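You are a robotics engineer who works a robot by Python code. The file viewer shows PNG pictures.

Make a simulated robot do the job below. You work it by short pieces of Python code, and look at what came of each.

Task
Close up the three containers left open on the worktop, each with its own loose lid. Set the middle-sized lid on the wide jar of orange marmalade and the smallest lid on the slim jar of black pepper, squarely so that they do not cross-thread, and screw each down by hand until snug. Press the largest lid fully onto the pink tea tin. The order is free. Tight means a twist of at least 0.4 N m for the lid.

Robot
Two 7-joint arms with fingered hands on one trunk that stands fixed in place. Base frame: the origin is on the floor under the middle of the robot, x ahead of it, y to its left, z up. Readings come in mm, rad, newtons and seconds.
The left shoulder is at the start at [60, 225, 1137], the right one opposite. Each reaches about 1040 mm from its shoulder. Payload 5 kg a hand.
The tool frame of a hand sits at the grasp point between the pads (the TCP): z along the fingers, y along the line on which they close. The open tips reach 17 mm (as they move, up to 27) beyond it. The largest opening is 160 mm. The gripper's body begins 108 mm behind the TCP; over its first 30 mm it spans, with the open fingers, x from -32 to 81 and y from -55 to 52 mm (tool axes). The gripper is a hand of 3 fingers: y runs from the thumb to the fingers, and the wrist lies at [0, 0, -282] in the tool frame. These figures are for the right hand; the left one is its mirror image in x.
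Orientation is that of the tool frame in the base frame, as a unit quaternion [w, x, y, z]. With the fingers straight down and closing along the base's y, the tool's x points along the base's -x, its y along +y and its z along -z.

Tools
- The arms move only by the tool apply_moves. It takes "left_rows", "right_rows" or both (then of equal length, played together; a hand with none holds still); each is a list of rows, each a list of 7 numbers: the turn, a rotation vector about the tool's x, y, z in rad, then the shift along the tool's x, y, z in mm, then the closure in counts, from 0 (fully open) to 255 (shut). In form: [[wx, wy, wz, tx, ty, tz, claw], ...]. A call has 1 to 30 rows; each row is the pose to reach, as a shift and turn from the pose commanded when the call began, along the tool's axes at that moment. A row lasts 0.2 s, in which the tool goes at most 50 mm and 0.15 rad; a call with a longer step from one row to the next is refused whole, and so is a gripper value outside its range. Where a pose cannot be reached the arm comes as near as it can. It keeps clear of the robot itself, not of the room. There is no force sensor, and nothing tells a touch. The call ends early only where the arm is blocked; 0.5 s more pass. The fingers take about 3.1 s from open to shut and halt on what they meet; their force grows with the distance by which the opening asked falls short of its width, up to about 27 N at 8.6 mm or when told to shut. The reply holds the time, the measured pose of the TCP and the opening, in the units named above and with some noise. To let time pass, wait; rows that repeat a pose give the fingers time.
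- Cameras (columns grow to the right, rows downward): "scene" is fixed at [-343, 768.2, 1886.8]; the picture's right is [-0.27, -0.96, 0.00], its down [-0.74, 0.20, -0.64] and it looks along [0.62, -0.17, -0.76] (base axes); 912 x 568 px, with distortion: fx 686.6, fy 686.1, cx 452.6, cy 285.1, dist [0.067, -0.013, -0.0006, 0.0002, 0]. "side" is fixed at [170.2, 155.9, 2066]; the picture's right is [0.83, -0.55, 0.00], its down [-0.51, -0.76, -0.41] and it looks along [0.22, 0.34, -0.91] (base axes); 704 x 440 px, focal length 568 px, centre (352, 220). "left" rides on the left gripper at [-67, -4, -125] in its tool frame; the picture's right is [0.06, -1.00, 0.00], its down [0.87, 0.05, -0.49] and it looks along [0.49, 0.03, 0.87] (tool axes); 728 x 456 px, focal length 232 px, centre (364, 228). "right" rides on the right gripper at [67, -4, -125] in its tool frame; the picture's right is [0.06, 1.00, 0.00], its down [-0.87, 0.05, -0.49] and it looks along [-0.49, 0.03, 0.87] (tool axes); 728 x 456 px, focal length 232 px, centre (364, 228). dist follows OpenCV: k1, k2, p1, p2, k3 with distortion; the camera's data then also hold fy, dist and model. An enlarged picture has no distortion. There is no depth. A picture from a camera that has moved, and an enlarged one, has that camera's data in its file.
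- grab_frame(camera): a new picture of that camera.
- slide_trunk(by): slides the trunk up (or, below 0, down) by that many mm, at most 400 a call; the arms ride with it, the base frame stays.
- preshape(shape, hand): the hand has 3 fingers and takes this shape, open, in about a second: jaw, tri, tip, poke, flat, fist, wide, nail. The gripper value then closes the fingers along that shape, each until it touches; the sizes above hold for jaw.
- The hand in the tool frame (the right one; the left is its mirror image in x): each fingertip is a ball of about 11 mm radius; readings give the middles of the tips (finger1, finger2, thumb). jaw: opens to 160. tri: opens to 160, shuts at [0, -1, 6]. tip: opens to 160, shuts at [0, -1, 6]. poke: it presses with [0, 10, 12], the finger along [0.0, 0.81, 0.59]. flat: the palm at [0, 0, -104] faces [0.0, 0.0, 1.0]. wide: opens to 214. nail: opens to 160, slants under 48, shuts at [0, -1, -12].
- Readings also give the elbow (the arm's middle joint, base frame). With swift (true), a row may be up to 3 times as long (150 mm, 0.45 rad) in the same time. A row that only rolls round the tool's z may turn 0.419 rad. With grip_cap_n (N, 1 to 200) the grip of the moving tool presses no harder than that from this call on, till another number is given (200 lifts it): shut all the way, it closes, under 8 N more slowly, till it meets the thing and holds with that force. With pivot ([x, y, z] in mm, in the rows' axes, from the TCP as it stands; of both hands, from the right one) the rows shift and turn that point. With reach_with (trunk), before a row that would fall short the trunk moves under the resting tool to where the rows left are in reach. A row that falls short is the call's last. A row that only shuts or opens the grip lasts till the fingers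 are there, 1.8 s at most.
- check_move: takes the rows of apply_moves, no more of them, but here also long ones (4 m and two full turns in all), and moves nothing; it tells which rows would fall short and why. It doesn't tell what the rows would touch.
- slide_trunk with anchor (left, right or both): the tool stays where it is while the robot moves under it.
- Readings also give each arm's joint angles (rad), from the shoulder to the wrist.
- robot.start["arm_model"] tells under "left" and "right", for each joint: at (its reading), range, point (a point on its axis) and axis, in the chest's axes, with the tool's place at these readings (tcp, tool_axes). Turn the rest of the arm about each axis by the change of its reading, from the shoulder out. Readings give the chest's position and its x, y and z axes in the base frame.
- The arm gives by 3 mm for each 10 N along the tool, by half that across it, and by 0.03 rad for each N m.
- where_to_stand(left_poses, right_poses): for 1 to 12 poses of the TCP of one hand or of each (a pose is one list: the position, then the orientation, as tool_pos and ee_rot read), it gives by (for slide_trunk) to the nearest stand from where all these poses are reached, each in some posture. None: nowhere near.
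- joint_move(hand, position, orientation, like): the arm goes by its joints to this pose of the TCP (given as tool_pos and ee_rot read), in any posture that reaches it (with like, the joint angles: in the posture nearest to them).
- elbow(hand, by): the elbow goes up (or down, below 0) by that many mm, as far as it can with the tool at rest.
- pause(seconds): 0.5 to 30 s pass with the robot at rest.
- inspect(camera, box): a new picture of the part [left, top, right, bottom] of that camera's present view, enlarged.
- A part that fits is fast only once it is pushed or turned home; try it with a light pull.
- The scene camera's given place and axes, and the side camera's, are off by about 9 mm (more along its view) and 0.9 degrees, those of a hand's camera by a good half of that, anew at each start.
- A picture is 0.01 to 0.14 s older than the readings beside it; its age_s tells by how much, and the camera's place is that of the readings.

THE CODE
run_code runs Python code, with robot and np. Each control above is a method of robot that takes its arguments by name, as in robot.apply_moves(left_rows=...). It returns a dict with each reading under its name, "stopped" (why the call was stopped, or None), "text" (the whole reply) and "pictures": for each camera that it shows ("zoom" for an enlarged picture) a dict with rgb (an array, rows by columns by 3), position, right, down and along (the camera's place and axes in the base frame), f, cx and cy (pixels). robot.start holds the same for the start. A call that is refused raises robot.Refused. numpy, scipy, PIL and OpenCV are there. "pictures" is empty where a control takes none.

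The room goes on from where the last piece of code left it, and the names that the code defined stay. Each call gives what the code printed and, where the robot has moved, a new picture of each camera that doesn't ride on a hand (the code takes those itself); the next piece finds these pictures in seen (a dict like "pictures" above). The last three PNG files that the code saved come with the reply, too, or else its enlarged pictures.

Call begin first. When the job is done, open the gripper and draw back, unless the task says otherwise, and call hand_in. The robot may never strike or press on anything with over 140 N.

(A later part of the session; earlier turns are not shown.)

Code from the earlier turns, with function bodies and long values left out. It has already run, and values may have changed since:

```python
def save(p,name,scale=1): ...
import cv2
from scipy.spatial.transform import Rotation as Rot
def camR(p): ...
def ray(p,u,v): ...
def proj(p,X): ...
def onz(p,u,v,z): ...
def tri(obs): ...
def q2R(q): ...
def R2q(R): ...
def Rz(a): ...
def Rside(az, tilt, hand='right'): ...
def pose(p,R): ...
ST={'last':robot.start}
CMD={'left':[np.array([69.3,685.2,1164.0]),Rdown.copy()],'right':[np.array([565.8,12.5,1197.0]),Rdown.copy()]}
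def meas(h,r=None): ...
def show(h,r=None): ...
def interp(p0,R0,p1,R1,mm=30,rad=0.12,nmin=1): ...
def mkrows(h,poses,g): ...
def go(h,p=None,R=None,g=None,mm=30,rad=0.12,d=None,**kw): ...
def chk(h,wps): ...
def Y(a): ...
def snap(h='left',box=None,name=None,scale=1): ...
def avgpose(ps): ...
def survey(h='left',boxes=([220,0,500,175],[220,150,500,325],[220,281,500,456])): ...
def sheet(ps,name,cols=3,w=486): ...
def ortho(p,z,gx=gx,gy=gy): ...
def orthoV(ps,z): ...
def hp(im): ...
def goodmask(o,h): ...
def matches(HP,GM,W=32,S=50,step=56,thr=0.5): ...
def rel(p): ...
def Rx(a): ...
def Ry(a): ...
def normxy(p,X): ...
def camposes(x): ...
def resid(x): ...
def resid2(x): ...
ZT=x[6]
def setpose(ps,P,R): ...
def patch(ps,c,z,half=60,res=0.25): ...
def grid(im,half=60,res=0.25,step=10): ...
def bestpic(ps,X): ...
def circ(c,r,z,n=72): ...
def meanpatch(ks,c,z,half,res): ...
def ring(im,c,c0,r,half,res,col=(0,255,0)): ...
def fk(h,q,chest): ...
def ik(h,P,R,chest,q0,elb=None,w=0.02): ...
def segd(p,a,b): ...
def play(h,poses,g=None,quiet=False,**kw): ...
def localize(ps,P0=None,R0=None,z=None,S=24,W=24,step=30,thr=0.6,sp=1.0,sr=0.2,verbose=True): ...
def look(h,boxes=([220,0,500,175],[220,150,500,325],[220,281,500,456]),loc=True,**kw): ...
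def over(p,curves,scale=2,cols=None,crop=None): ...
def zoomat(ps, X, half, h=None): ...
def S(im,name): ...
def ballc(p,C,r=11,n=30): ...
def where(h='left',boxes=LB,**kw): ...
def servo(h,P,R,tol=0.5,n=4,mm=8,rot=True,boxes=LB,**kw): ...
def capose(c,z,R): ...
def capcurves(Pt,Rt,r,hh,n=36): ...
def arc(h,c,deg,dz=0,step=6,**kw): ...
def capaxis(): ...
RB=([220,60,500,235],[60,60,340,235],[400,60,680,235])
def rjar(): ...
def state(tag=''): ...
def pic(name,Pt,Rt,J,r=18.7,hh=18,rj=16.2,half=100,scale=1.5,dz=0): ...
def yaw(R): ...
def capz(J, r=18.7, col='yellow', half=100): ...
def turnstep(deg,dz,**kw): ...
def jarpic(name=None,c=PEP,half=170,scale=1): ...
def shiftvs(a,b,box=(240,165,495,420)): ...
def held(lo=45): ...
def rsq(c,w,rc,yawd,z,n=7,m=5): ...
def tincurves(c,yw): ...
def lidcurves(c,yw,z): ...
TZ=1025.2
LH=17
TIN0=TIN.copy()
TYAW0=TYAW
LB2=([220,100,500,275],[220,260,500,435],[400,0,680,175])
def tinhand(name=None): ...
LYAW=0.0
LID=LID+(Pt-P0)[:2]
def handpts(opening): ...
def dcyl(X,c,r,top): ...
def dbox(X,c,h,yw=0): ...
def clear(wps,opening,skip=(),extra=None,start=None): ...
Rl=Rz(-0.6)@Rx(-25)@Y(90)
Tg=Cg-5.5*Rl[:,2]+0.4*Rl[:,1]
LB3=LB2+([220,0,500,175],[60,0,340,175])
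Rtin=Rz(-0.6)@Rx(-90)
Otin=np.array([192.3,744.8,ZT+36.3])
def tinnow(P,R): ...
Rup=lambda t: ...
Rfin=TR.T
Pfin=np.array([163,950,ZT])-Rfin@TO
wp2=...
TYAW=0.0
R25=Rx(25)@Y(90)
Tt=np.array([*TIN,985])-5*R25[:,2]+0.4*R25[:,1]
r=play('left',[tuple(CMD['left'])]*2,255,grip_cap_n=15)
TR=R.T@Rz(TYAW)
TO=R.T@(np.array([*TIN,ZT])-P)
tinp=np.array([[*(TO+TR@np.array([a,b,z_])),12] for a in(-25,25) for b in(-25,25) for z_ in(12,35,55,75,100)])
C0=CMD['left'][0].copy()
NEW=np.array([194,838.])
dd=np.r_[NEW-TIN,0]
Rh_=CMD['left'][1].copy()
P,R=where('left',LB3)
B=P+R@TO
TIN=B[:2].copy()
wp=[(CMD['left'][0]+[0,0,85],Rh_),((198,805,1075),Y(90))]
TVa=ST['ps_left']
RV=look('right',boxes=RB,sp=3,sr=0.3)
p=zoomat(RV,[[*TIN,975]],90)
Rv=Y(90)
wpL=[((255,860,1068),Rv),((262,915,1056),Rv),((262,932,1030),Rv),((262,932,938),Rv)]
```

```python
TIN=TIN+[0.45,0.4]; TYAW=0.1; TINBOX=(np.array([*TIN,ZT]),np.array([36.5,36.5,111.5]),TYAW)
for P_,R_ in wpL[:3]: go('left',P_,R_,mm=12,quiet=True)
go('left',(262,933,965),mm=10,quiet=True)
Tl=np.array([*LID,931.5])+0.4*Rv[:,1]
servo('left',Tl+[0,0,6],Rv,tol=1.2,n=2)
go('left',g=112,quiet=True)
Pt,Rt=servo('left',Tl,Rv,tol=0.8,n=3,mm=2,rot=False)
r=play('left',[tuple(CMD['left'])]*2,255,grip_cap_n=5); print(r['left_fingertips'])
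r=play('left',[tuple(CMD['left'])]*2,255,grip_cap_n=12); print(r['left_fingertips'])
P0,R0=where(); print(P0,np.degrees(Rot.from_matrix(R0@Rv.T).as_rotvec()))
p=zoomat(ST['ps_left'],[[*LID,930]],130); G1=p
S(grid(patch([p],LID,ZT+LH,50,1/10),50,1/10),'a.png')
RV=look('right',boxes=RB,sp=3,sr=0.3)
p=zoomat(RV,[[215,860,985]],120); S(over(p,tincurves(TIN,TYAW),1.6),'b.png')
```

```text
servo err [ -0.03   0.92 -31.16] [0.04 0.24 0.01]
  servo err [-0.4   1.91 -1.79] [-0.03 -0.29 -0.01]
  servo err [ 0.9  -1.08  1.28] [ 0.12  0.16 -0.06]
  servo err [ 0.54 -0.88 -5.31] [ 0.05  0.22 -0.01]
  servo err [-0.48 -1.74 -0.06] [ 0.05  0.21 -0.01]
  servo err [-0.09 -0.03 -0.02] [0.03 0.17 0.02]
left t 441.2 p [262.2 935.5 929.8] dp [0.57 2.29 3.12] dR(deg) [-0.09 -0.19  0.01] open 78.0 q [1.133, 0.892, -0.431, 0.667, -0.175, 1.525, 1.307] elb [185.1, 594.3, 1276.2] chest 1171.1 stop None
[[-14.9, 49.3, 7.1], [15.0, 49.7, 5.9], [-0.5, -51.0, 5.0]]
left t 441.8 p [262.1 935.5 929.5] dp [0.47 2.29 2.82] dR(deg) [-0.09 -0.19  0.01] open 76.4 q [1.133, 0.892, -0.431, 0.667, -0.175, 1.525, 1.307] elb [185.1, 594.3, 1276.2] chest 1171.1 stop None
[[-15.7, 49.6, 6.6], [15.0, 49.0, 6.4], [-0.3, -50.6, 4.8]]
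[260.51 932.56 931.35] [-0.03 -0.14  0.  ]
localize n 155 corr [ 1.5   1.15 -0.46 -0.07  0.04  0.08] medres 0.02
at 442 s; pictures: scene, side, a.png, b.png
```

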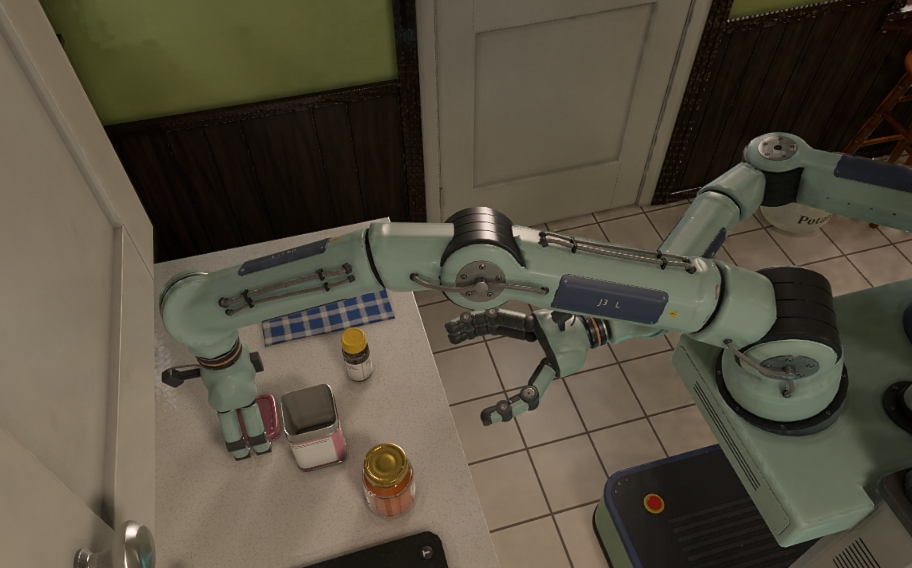

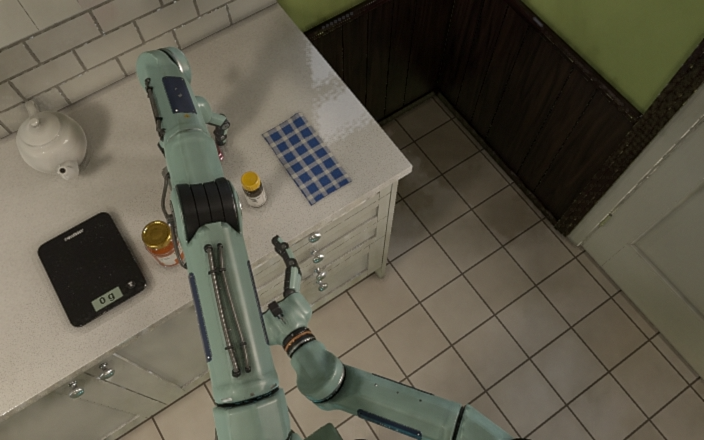

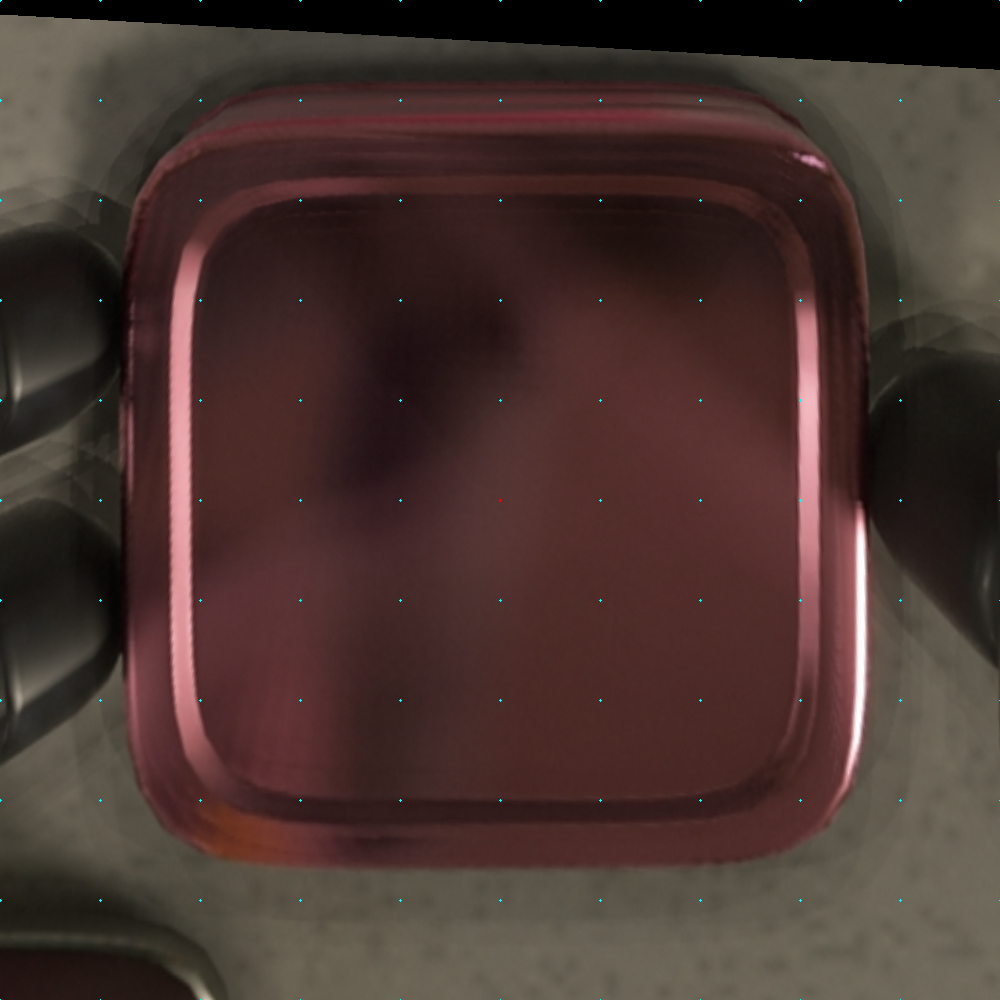

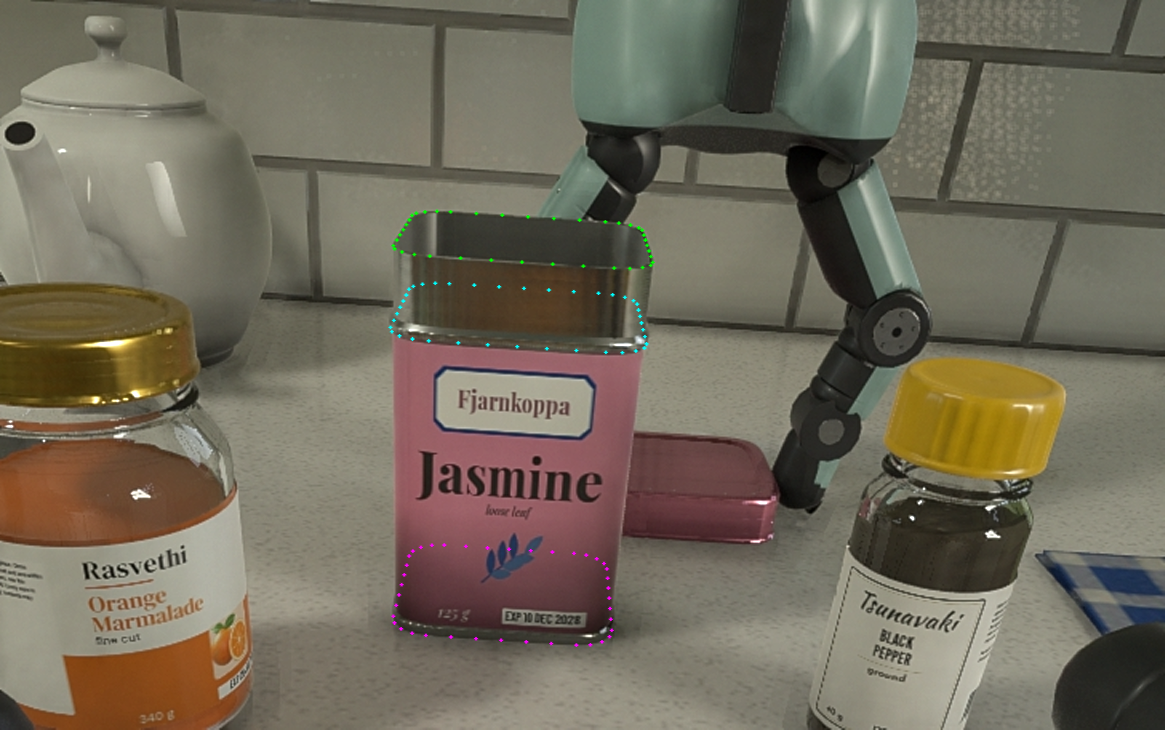

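```python
LID=LID+[-0.5,0.3]; LYAW=0.1
LR=R0.T@Rz(LYAW); CAPT=R0.T@(np.array([*LID,ZT])-P0); print(CAPT)
lidp=np.array([[*(CAPT+LR@np.array([a,b,8.5])),9] for a in(-31,-15,0,15,31) for b in(-31,-15,0,15,31)])
def lidnow(P,R): return [(P+R@CAPT)+c@(R@LR).T for c in lidcurves((0,0),0,0)]
Rput=Rz(TYAW)@LR.T; Pput=np.array([*TIN,TZ])-Rput@CAPT
C0=CMD['left'][0].copy()
wp=[(C0+[0,0,10],Rv),((262,932,1030),Rv),((262,918,1056),Rv),((240,870,1062),Rput),(Pput+[0,0,16],Rput)]
clear(wp,78,skip=('lid','top'),extra=lidp); chk('left',wp)
for i,(P_,R_) in enumerate(wp):
    go('left',P_,R_,mm=4 if i==0 else 8,quiet=True)
    if ST['last']['left_opening']<70: raise RuntimeError('lost')
P,R=servo('left',Pput+[0,0,5],Rput,tol=0.7,n=3,mm=4,boxes=LB3+([400,0,680,175],)); show('left')
RV=look('right',boxes=RB,sp=3,sr=0.3)
p=zoomat(RV,[[*TIN,1025]],62); S(over(p,lidnow(P,R)+tincurves(TIN,TYAW)[:1],2),'a.png')
p=snap('left',G1['box']); setpose([p],ST['ps_left'][0]['position'],camR(ST['ps_left'][0])); S(over(p,lidnow(P,R)+tincurves(TIN,TYAW)[:2],1.5),'b.png')
```

```text
[-0.23  0.1  17.55]
clearance (mm, leg): {'marm': (52.7, 4), 'cab': (25.9, 4), 'tin': (11.0, 2)}
every row is in reach
left fingertips at the last pose, as now bent (base frame): [[145.0, 855.0, 1054.0], [145.0, 825.0, 1054.0], [244.0, 840.0, 1055.0]]
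  servo err [ -1.18   0.36 -13.52] [-0.03  0.14 -0.01]
  servo err [1.   0.27 0.09] [ 0.06  0.07 -0.  ]
  servo err [-0.04  0.35  0.27] [0.04 0.07 0.  ]
left t 452.1 p [ 194.5  840.9 1046.3] dp [0.78 0.87 0.98] dR(deg) [-0.05 -0.1  -0.  ] open 76.4 q [0.998, 0.408, -0.485, 1.295, -0.225, 1.339, 1.309] elb [149.0, 506.6, 1444.2] chest 1168.5 stop None
localize n 198 corr [ 1.39  1.21 -0.4  -0.07  0.04  0.07] medres 0.02
at 452 s; pictures: scene, side, a.png, b.png
```

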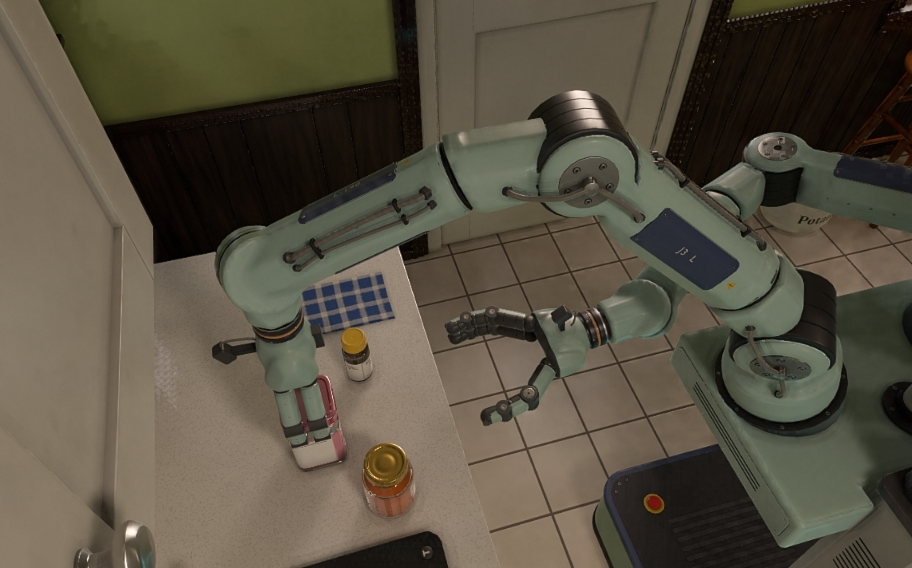

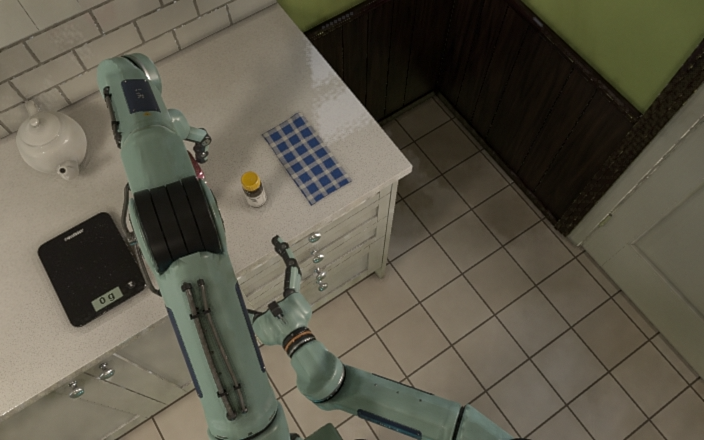

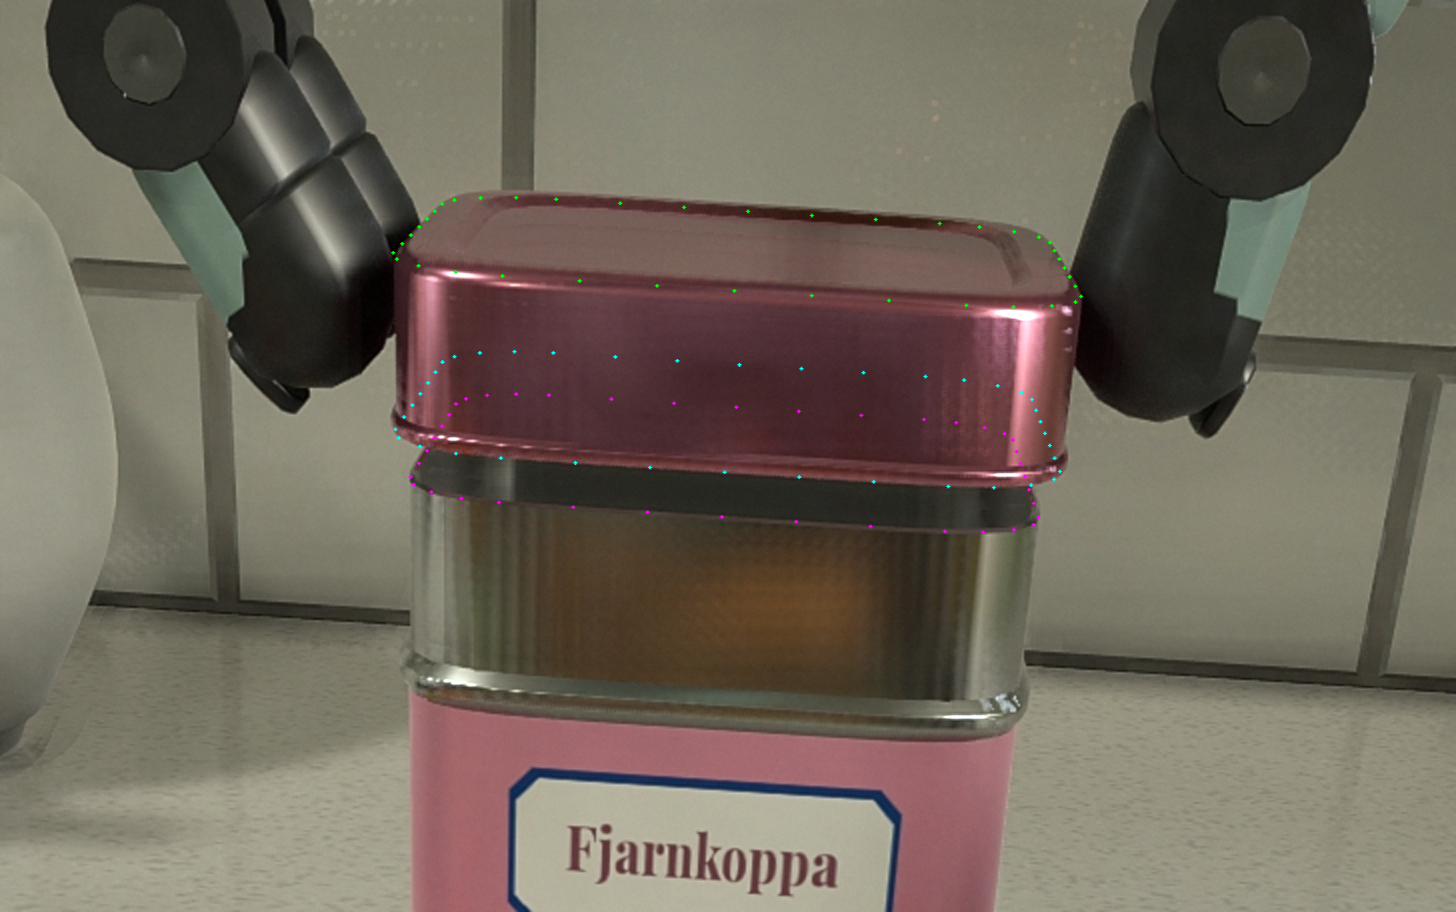

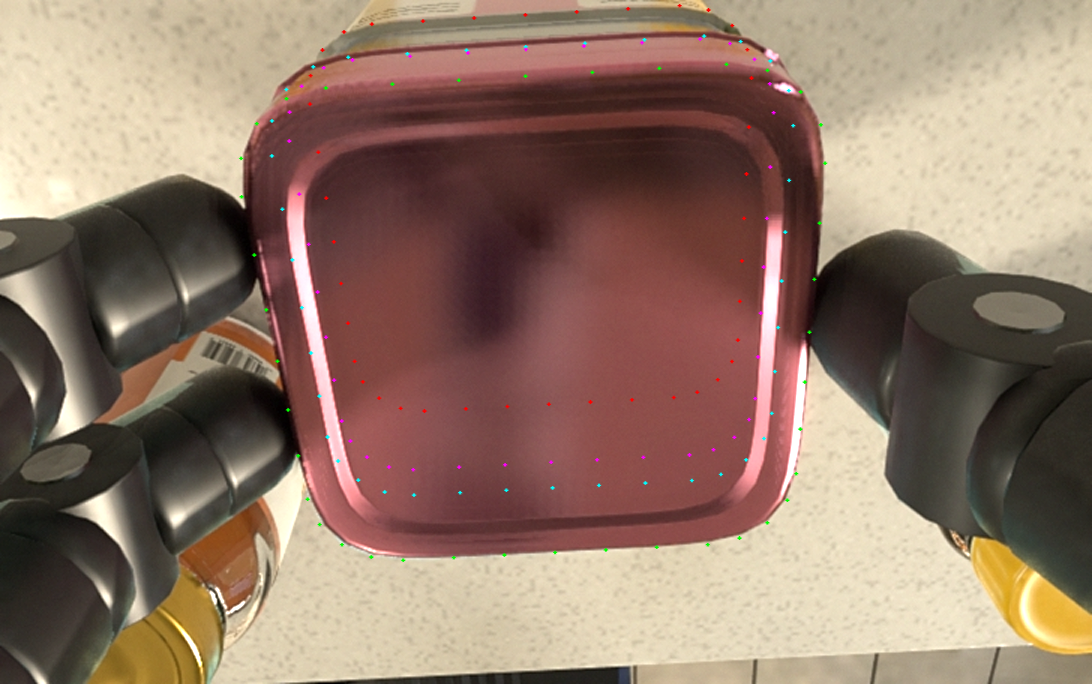

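```python
LB4=LB3+([400,0,680,175],)
def lstate():
    P,R=where('left',LB4); C=P+R@CAPT; Pc=CMD['left'][0]+CMD['left'][1]@CAPT; e=C-np.array([*TIN,TZ])
    print('lid-rim',e,'cam-cmd',C-Pc,'tilt',np.degrees(Rot.from_matrix(R@Rput.T).as_rotvec()),'open',ST['last']['left_opening']); return e,P,R,(C-Pc)[2]
def lpic(P,R,scale=1):
    p=zoomat(RV,[[*TIN,1020]],62); return over(p,lidnow(P,R)+tincurves(TIN,TYAW)[:2],scale)
e,P,R,d0=lstate(); ims=[]
go('left',d=(-e[0]*.5,-e[1]*.5,-3),mm=1.5,quiet=True); e,P,R,dv=lstate()
for k in range(3):
    if np.abs(e[:2]).max()<0.6: break
    go('left',d=(-e[0]*.6,-e[1]*.6,0),quiet=True); e,P,R,dv=lstate()
for k in range(9):
    go('left',d=(-e[0]*.4,-e[1]*.4,-2.5 if k==0 else -2),mm=1,quiet=True); e,P,R,dv=lstate(); ims.append(lpic(P,R))
    if dv>d0+2.2: break
sheet(ims[-4:],'a.png',cols=2,w=728)
```

```text
lid-rim [ 0.06 -0.36  4.73] cam-cmd [ 0.24 -0.99  2.16] tilt [-0.04 -0.07 -0.  ] open 76.4
lid-rim [0.3  0.77 1.51] cam-cmd [ 0.51 -0.04  1.94] tilt [-0.04 -0.07 -0.  ] open 76.4
lid-rim [0.04 0.24 0.97] cam-cmd [ 0.43 -0.1   1.4 ] tilt [-0.02 -0.07 -0.01] open 76.4
lid-rim [-0.18 -0.17 -1.38] cam-cmd [ 0.23 -0.42  1.55] tilt [-0.02 -0.07 -0.01] open 76.4
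lid-rim [-0.55 -1.3  -2.62] cam-cmd [-0.21 -1.62  2.31] tilt [-0.02 -0.08 -0.  ] open 76.4
lid-rim [-0.13  0.58 -4.97] cam-cmd [-0.01 -0.26  1.96] tilt [-0.03 -0.08  0.01] open 76.4
lid-rim [-0.03  0.67 -6.22] cam-cmd [0.04 0.07 2.71] tilt [-0.05 -0.09 -0.01] open 76.4
lid-rim [-0.46 -0.3  -9.71] cam-cmd [-0.41 -0.64  1.22] tilt [-0.04 -0.07  0.  ] open 76.4
lid-rim [  0.71  -0.18 -10.47] cam-cmd [ 0.58 -0.64  2.46] tilt [-0.03 -0.08  0.01] open 76.4
lid-rim [ -0.95   0.42 -13.16] cam-cmd [-0.8  -0.11  1.78] tilt [-0.04 -0.07 -0.  ] open 76.4
lid-rim [ -0.18  -0.2  -14.75] cam-cmd [-0.4  -0.56  2.18] tilt [-0.02 -0.09 -0.02] open 76.4
lid-rim [ -0.31  -0.17 -15.28] cam-cmd [-0.6  -0.61  3.65] tilt [ 0.03 -0.07 -0.01] open 76.3
at 461 s; pictures: scene, side, a.png
```

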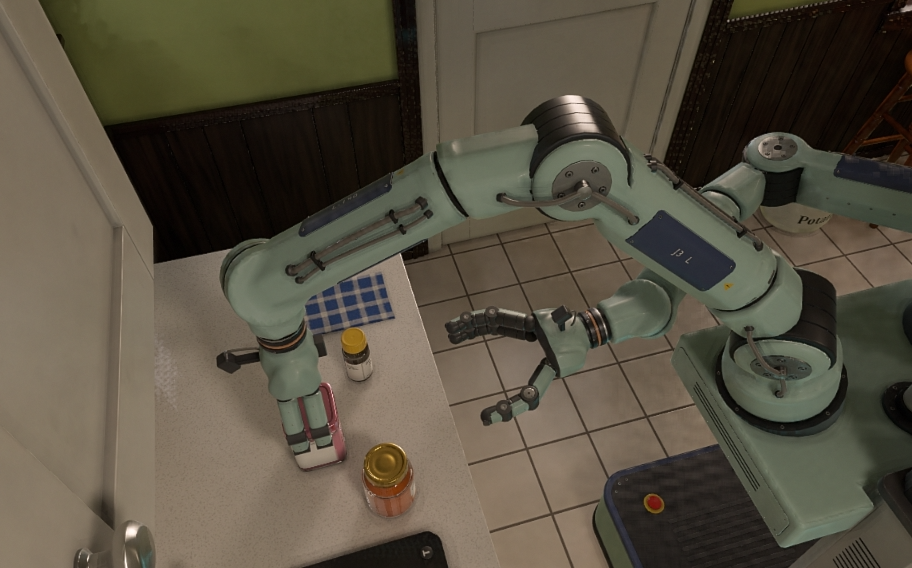

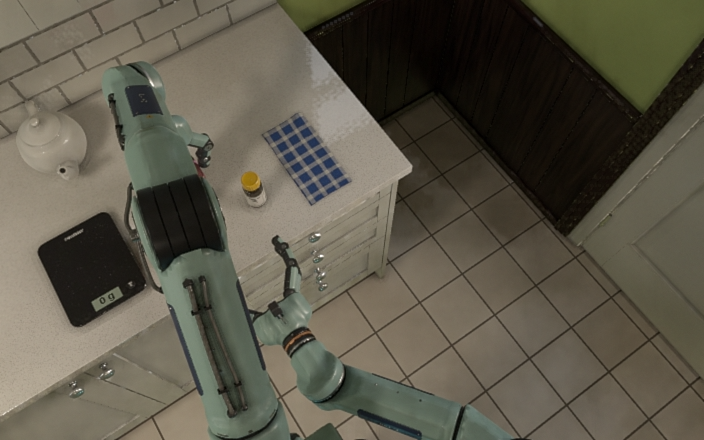

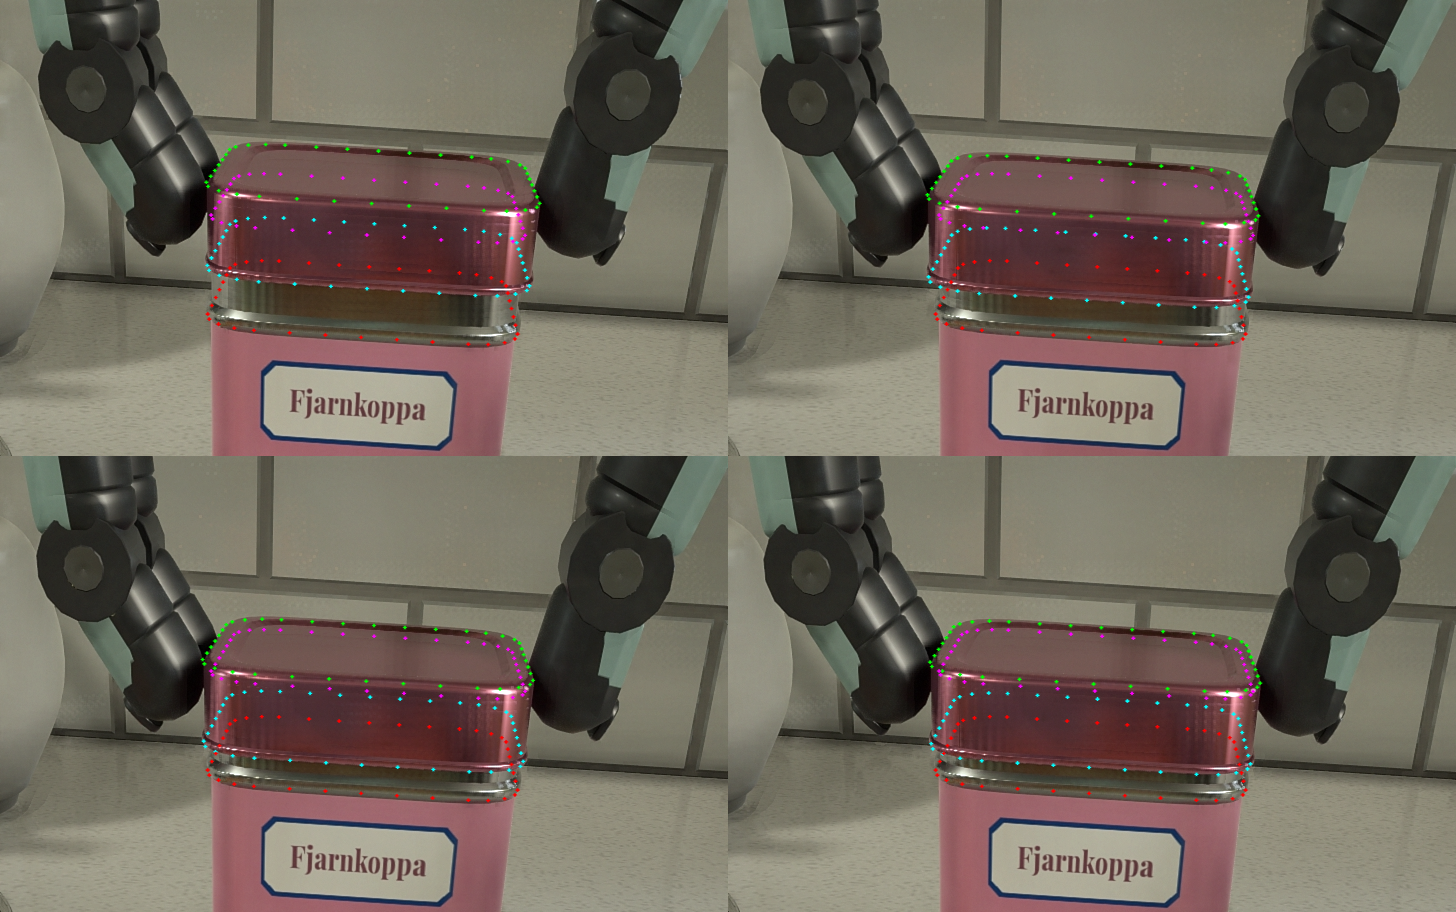

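```python
go('left',d=(0,0,1),quiet=True)
play('left',[tuple(CMD['left'])]*2,255,grip_cap_n=4,quiet=True)
go('left',g=100,quiet=True)
go('left',d=(0,0,35),mm=8,quiet=True)
def tinpic(scale=1,dz=-15.2):
    p=zoomat(RV,[[*TIN,1020]],62); return over(p,lidcurves(TIN,TYAW,TZ+dz)+tincurves(TIN,TYAW)[1:2],scale),p
def prof(p):
    # brightness profile down the front face: height of the lid's lower edge
    im=cv2.GaussianBlur(np.asarray(p['rgb']).astype('float32'),(0,0),0.7); f=(im[...,0]-im[...,1])/(im.sum(2)+10); out=[]
    for dx in (-22,0,22):
        zs=np.arange(TZ-19,TZ-8,0.05); uv=proj(p,np.c_[np.full(len(zs),TIN[0]+dx),np.full(len(zs),TIN[1]-37.6),zs]).astype('float32')-.5
        s=cv2.remap(f,uv[None,:,0],uv[None,:,1],cv2.INTER_LINEAR)[0]; k=np.nonzero(s>0.12)[0]; out.append(zs[k[0]]-TZ if len(k) else np.nan)
    return np.array(out)
im,p=tinpic(); ims=[im]; print('rest',prof(p))
r=play('left',[tuple(CMD['left'])]*2,235,grip_cap_n=200); print(r['left_fingertips'])
P,R=where('left',LB4); OFF=P-CMD['left'][0]; print(P,OFF)
ztouch=TZ-15.2+17.5+17
go('left',np.array([*TIN,ztouch+2])-OFF,mm=4,quiet=True)
for dz in (3,3,3,3,3):
    go('left',d=(0,0,-dz),mm=1,quiet=True); P,R=where('left',LB4); dev=P-CMD['left'][0]-OFF
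    im,p=tinpic(); ims.append(im); print('tool',P,'dev',dev,'force ~%.0f N'%(dev[2]*3.33),'edge',prof(p),ST['last']['left_fingertips'])
    if dev[2]>11: break
sheet([ims[0]]+ims[-3:],'a.png',cols=2,w=728)
```

```text
rest [-15.   -15.45 -15.15]
left t 467.7 p [ 196.2  841.4 1060.7] dp [2.   1.55 0.88] dR(deg) [-0.05 -0.1  -0.  ] open 11.6 q [0.986, 0.4, -0.496, 1.272, -0.241, 1.379, 1.299] elb [148.0, 504.2, 1445.6] chest 1168.5 stop None
[[-14.7, 13.3, 6.6], [14.7, 13.9, 5.6], [0.4, -15.9, 3.8]]
[ 195.75  839.64 1061.12] [ 1.56 -0.21  1.31]
tool [ 192.18  839.5  1045.35] dev [-1.67 -0.12  1.85] force ~6 N edge [-14.95 -15.4  -15.15] [[-15.7, 16.1, 6.6], [15.1, 17.2, 6.1], [0.2, -18.6, 4.8]]
tool [ 192.87  839.57 1045.21] dev [-0.98 -0.06  4.71] force ~16 N edge [-15.15 -15.6  -15.3 ] [[-15.1, 17.0, 5.1], [15.1, 17.2, 6.1], [1.2, -16.7, 5.0]]
tool [ 192.33  839.67 1045.23] dev [-1.52  0.04  7.73] force ~26 N edge [-15.45 -15.85 -15.5 ] [[-15.5, 16.4, 6.2], [15.2, 16.3, 6.1], [-0.8, -17.7, 5.3]]
tool [ 192.02  839.39 1045.25] dev [-1.83 -0.24 10.75] force ~36 N edge [-15.55 -15.95 -15.7 ] [[-15.5, 16.4, 6.2], [15.2, 16.3, 6.1], [-0.8, -17.7, 5.3]]
tool [ 192.42  839.38 1044.86] dev [-1.42 -0.25 13.36] force ~45 N edge [-15.9  -16.25 -15.95] [[-14.3, 17.1, 6.0], [14.8, 16.4, 6.0], [-0.8, -17.7, 5.3]]
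at 474 s; pictures: scene, side, a.png
```

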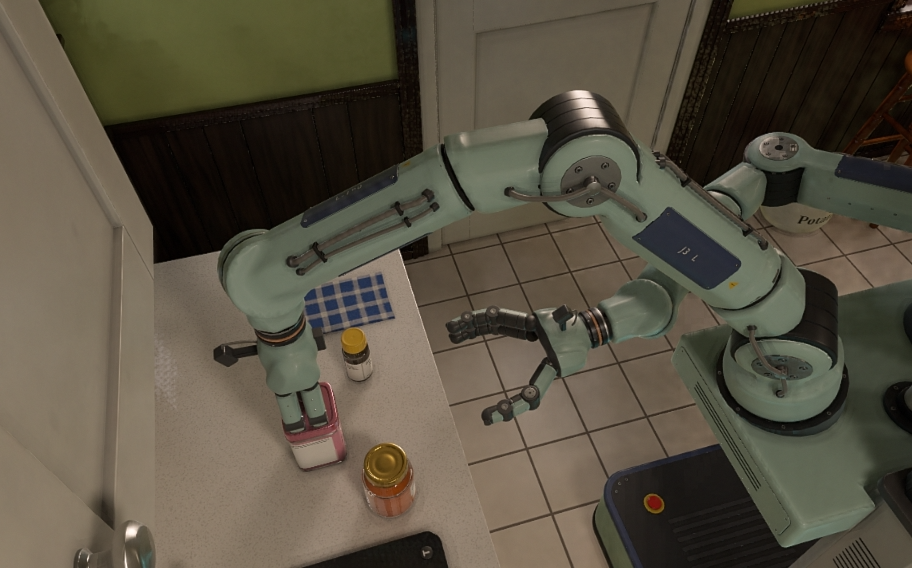

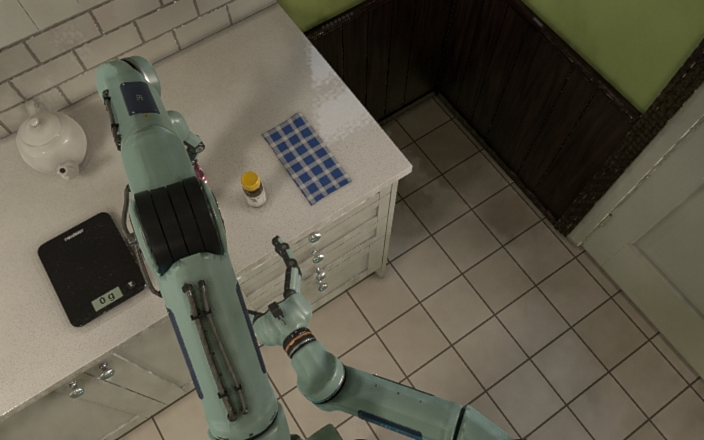

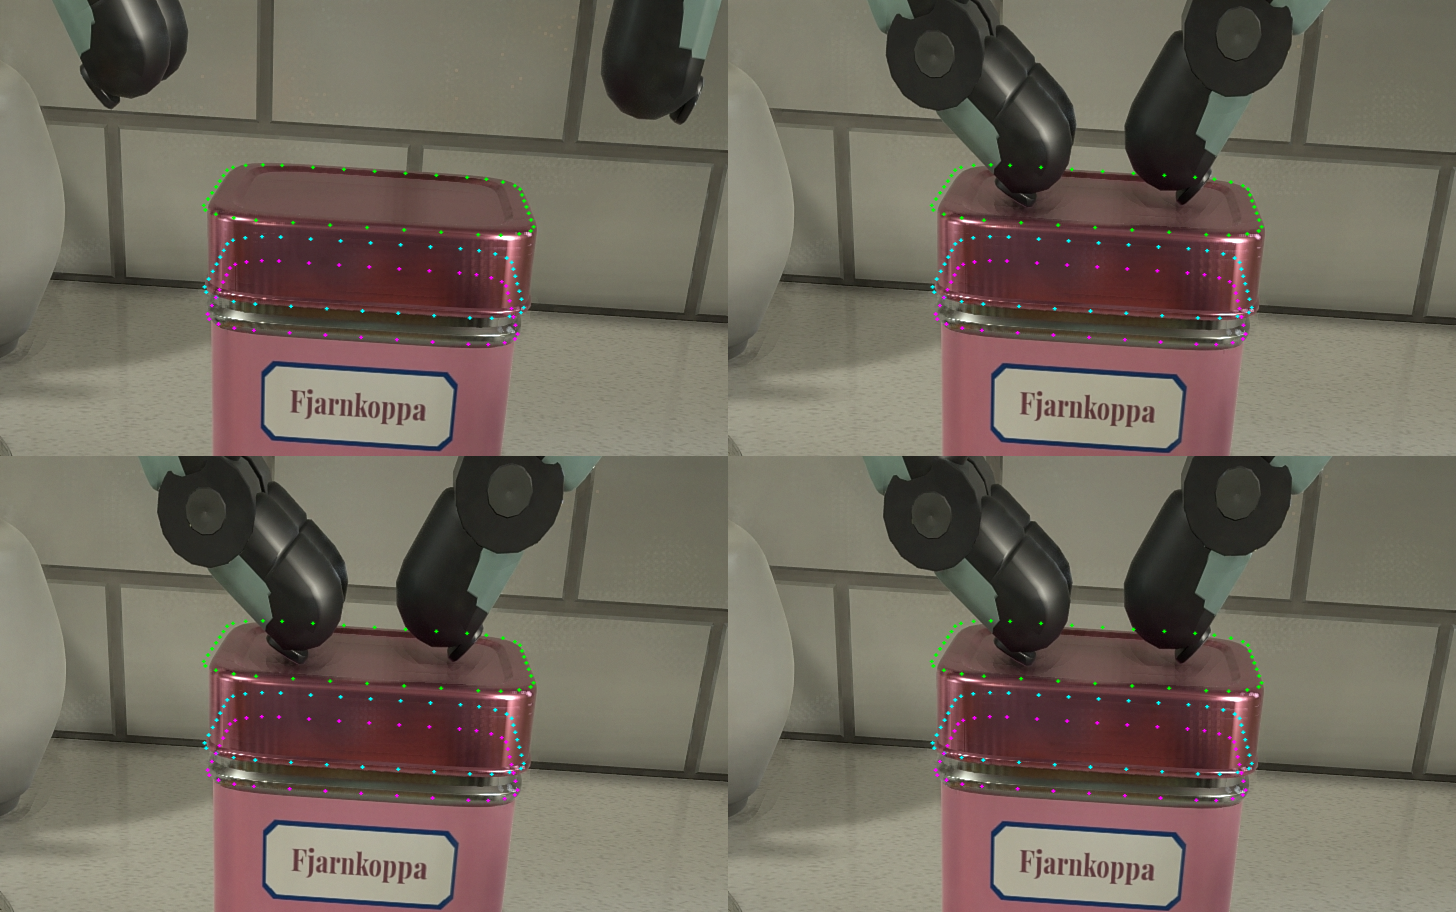

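```python
r=robot.pause(seconds=1.0); ST['last']=r
go('left',d=(0,0,14),mm=2,quiet=True); go('left',d=(0,0,12),mm=6,quiet=True)
im,p=tinpic(); ims=[im]; print('after',prof(p))
go('left',g=100,quiet=True)
Tq=np.array([TIN[0]+0.3,TIN[1],TZ-15.2+15])
go('left',Tq+[0,0,15]-OFF,mm=8,quiet=True)
Pt,Rt=servo('left',Tq,Rput,tol=1.0,n=2,mm=5,rot=False,boxes=LB4)
play('left',[tuple(CMD['left'])]*2,255,grip_cap_n=4,quiet=True); r=play('left',[tuple(CMD['left'])]*2,255,grip_cap_n=12)
Pq,_=where('left',LB4)
def wholepic():
    p=zoomat(RV,[[*TIN,975]],90); return over(p,lidcurves(TIN,TYAW,TZ-15.2)[1:]+tincurves(TIN,TYAW)[1:],1)
ims.append(wholepic())
go('left',d=(0,0,7),mm=1.5); r=robot.pause(seconds=1.5); ST['last']=r
P,R=where('left',LB4); print(P-Pq); ims.append(wholepic())
sheet(ims,'a.png',cols=2,w=728)
```

```text
after [-14.95 -15.4  -15.05]
  servo err [  1.2    0.83 -15.25] [0.05 0.07 0.01]
  servo err [ 0.72  1.26 -1.11] [0.03 0.05 0.02]
  servo err [-0.05 -0.93  0.64] [0.09 0.05 0.01]
left t 484.4 p [ 194.2  842.4 1024.3] dp [-0.31  0.47  1.97] dR(deg) [ 0.03 -0.19 -0.  ] open 76.3 q [0.998, 0.438, -0.497, 1.316, -0.182, 1.283, 1.311] elb [153.0, 511.4, 1435.2] chest 1168.1 stop None
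left t 486.0 p [ 195.4  843.4 1030.3] dp [0.89 1.47 0.97] dR(deg) [ 0.03 -0.02 -0.  ] open 76.3 q [0.997, 0.435, -0.499, 1.299, -0.192, 1.307, 1.306] elb [153.4, 511.4, 1434.6] chest 1168.1 stop None
[0.81 1.87 7.02]
at 488 s; pictures: scene, side, a.png
```

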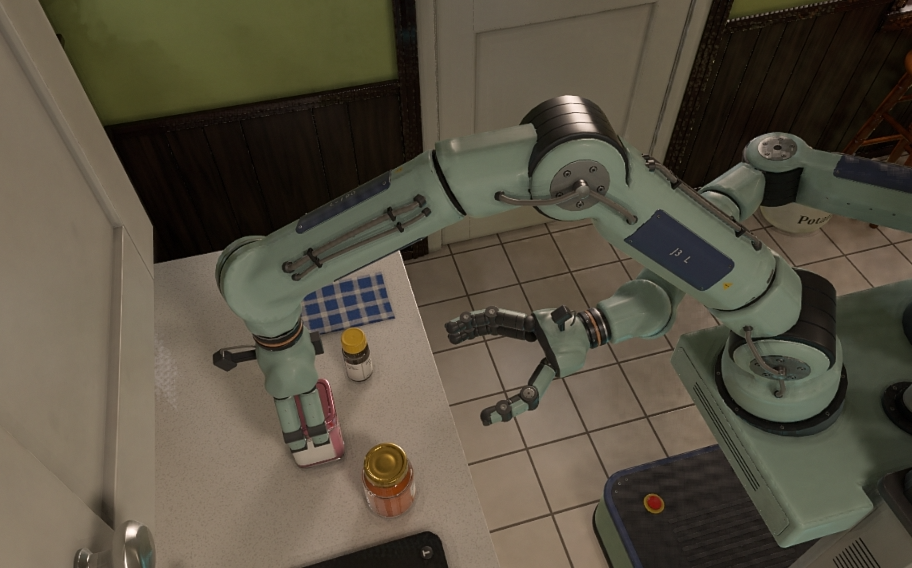

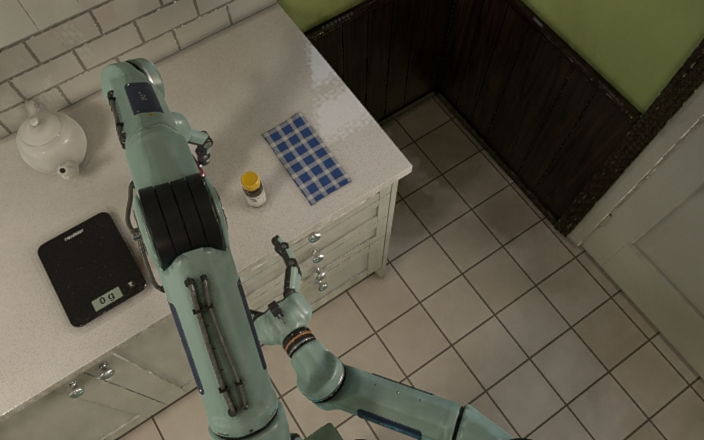

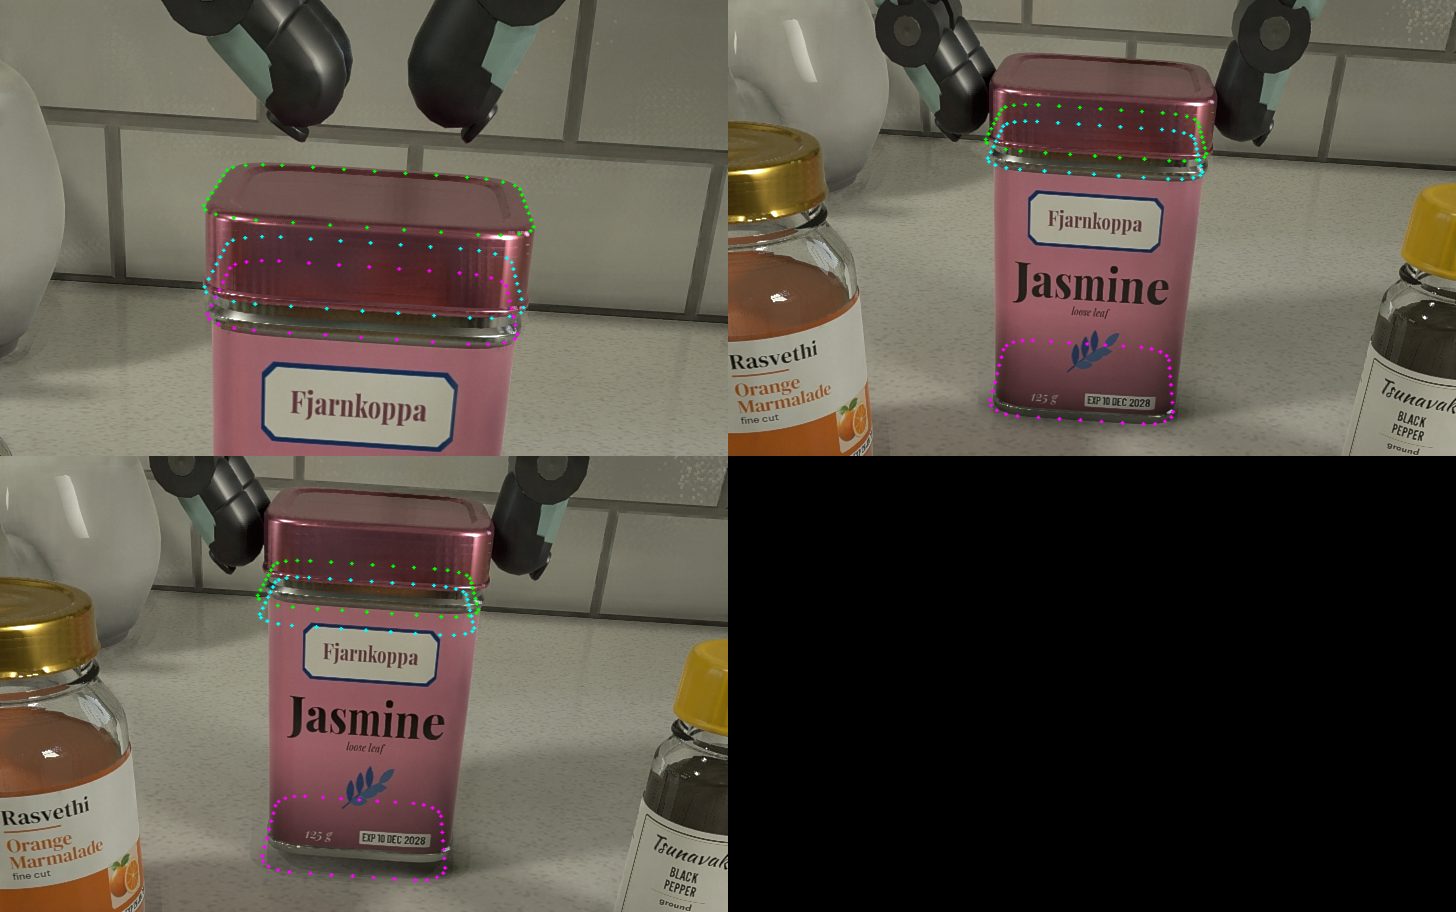

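```python
go('left',d=(0,0,-4),mm=1.5,quiet=True); P,R=where('left',LB4)
go('left',d=(0,0,Pq[2]-0.6-P[2]),mm=1.5,quiet=True); P,R=where('left',LB4); print(P-Pq)
TIN=TIN+[0.8,0.5]+(P-Pq)[:2]
play('left',[tuple(CMD['left'])]*2,255,grip_cap_n=4,quiet=True)
go('left',g=95,quiet=True)
P,R=where('left',LB4); p=zoomat(ST['ps_left'],[[*TIN,1027]],130); S(grid(patch([p],TIN,1027.2,50,1/8),50,1/8),'a.png')
TINBOX=(np.array([*TIN,ZT]),np.array([39.5,39.5,114.5]),TYAW); LID=np.array([600.,1000.])
R20=Rz(TYAW)@Rx(20)@Y(90); Tt=np.array([*TIN,987])-5*R20[:,2]+0.4*R20[:,1]
clear([(Tt+[0,0,20],R20),(Tt,R20)],100)
Rend=Rz(TYAW0-TYAW)@R20; Tend=np.array([*TIN0,987])-5*Rend[:,2]+0.4*Rend[:,1]
wp=[(Tt+[0,0,10],R20),(Tt+[0,60,10],R20),(Tend+[8,-40,10],Rend),(Tend+[0,0,10],Rend),(Tend,Rend),(Tend+[0,-8,20],Rend),(Tend+[0,-45,75],Rend)]
tinp=np.array([[*(R20.T@(np.array([TIN[0]+a,TIN[1]+b,ZT+z_])-Tt)),13] for a in(-26,26) for b in(-26,26) for z_ in(13,35,55,75,102)])
clear(wp[:5],70,skip=('tin','top'),extra=tinp,start=(Tt,R20)); clear(wp[5:],100,skip=('tin',),start=wp[4]); chk('left',[(Tt,R20)]+wp)
```

```text
[-0.28  1.86  0.13]
clearance (mm, leg): {'marm': (12.1, 1), 'pep': (37.0, 1), 'top': (55.6, 1), 'tin': (9.6, 0)}
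clearance (mm, leg): {'marm': (17.5, 0), 'pep': (42.7, 0), 'pot': (20.9, 3), 'spout': (26.8, 4)}
clearance (mm, leg): {'pot': (13.1, 0), 'spout': (16.8, 0), 'cab': (24.0, 1), 'top': (58.1, 0)}
every row is in reach
left fingertips at the last pose, as now bent (base frame): [[78.0, 990.0, 1067.0], [74.0, 962.0, 1057.0], [196.0, 957.0, 1063.0]]
at 492 s; pictures: scene, side, a.png
```

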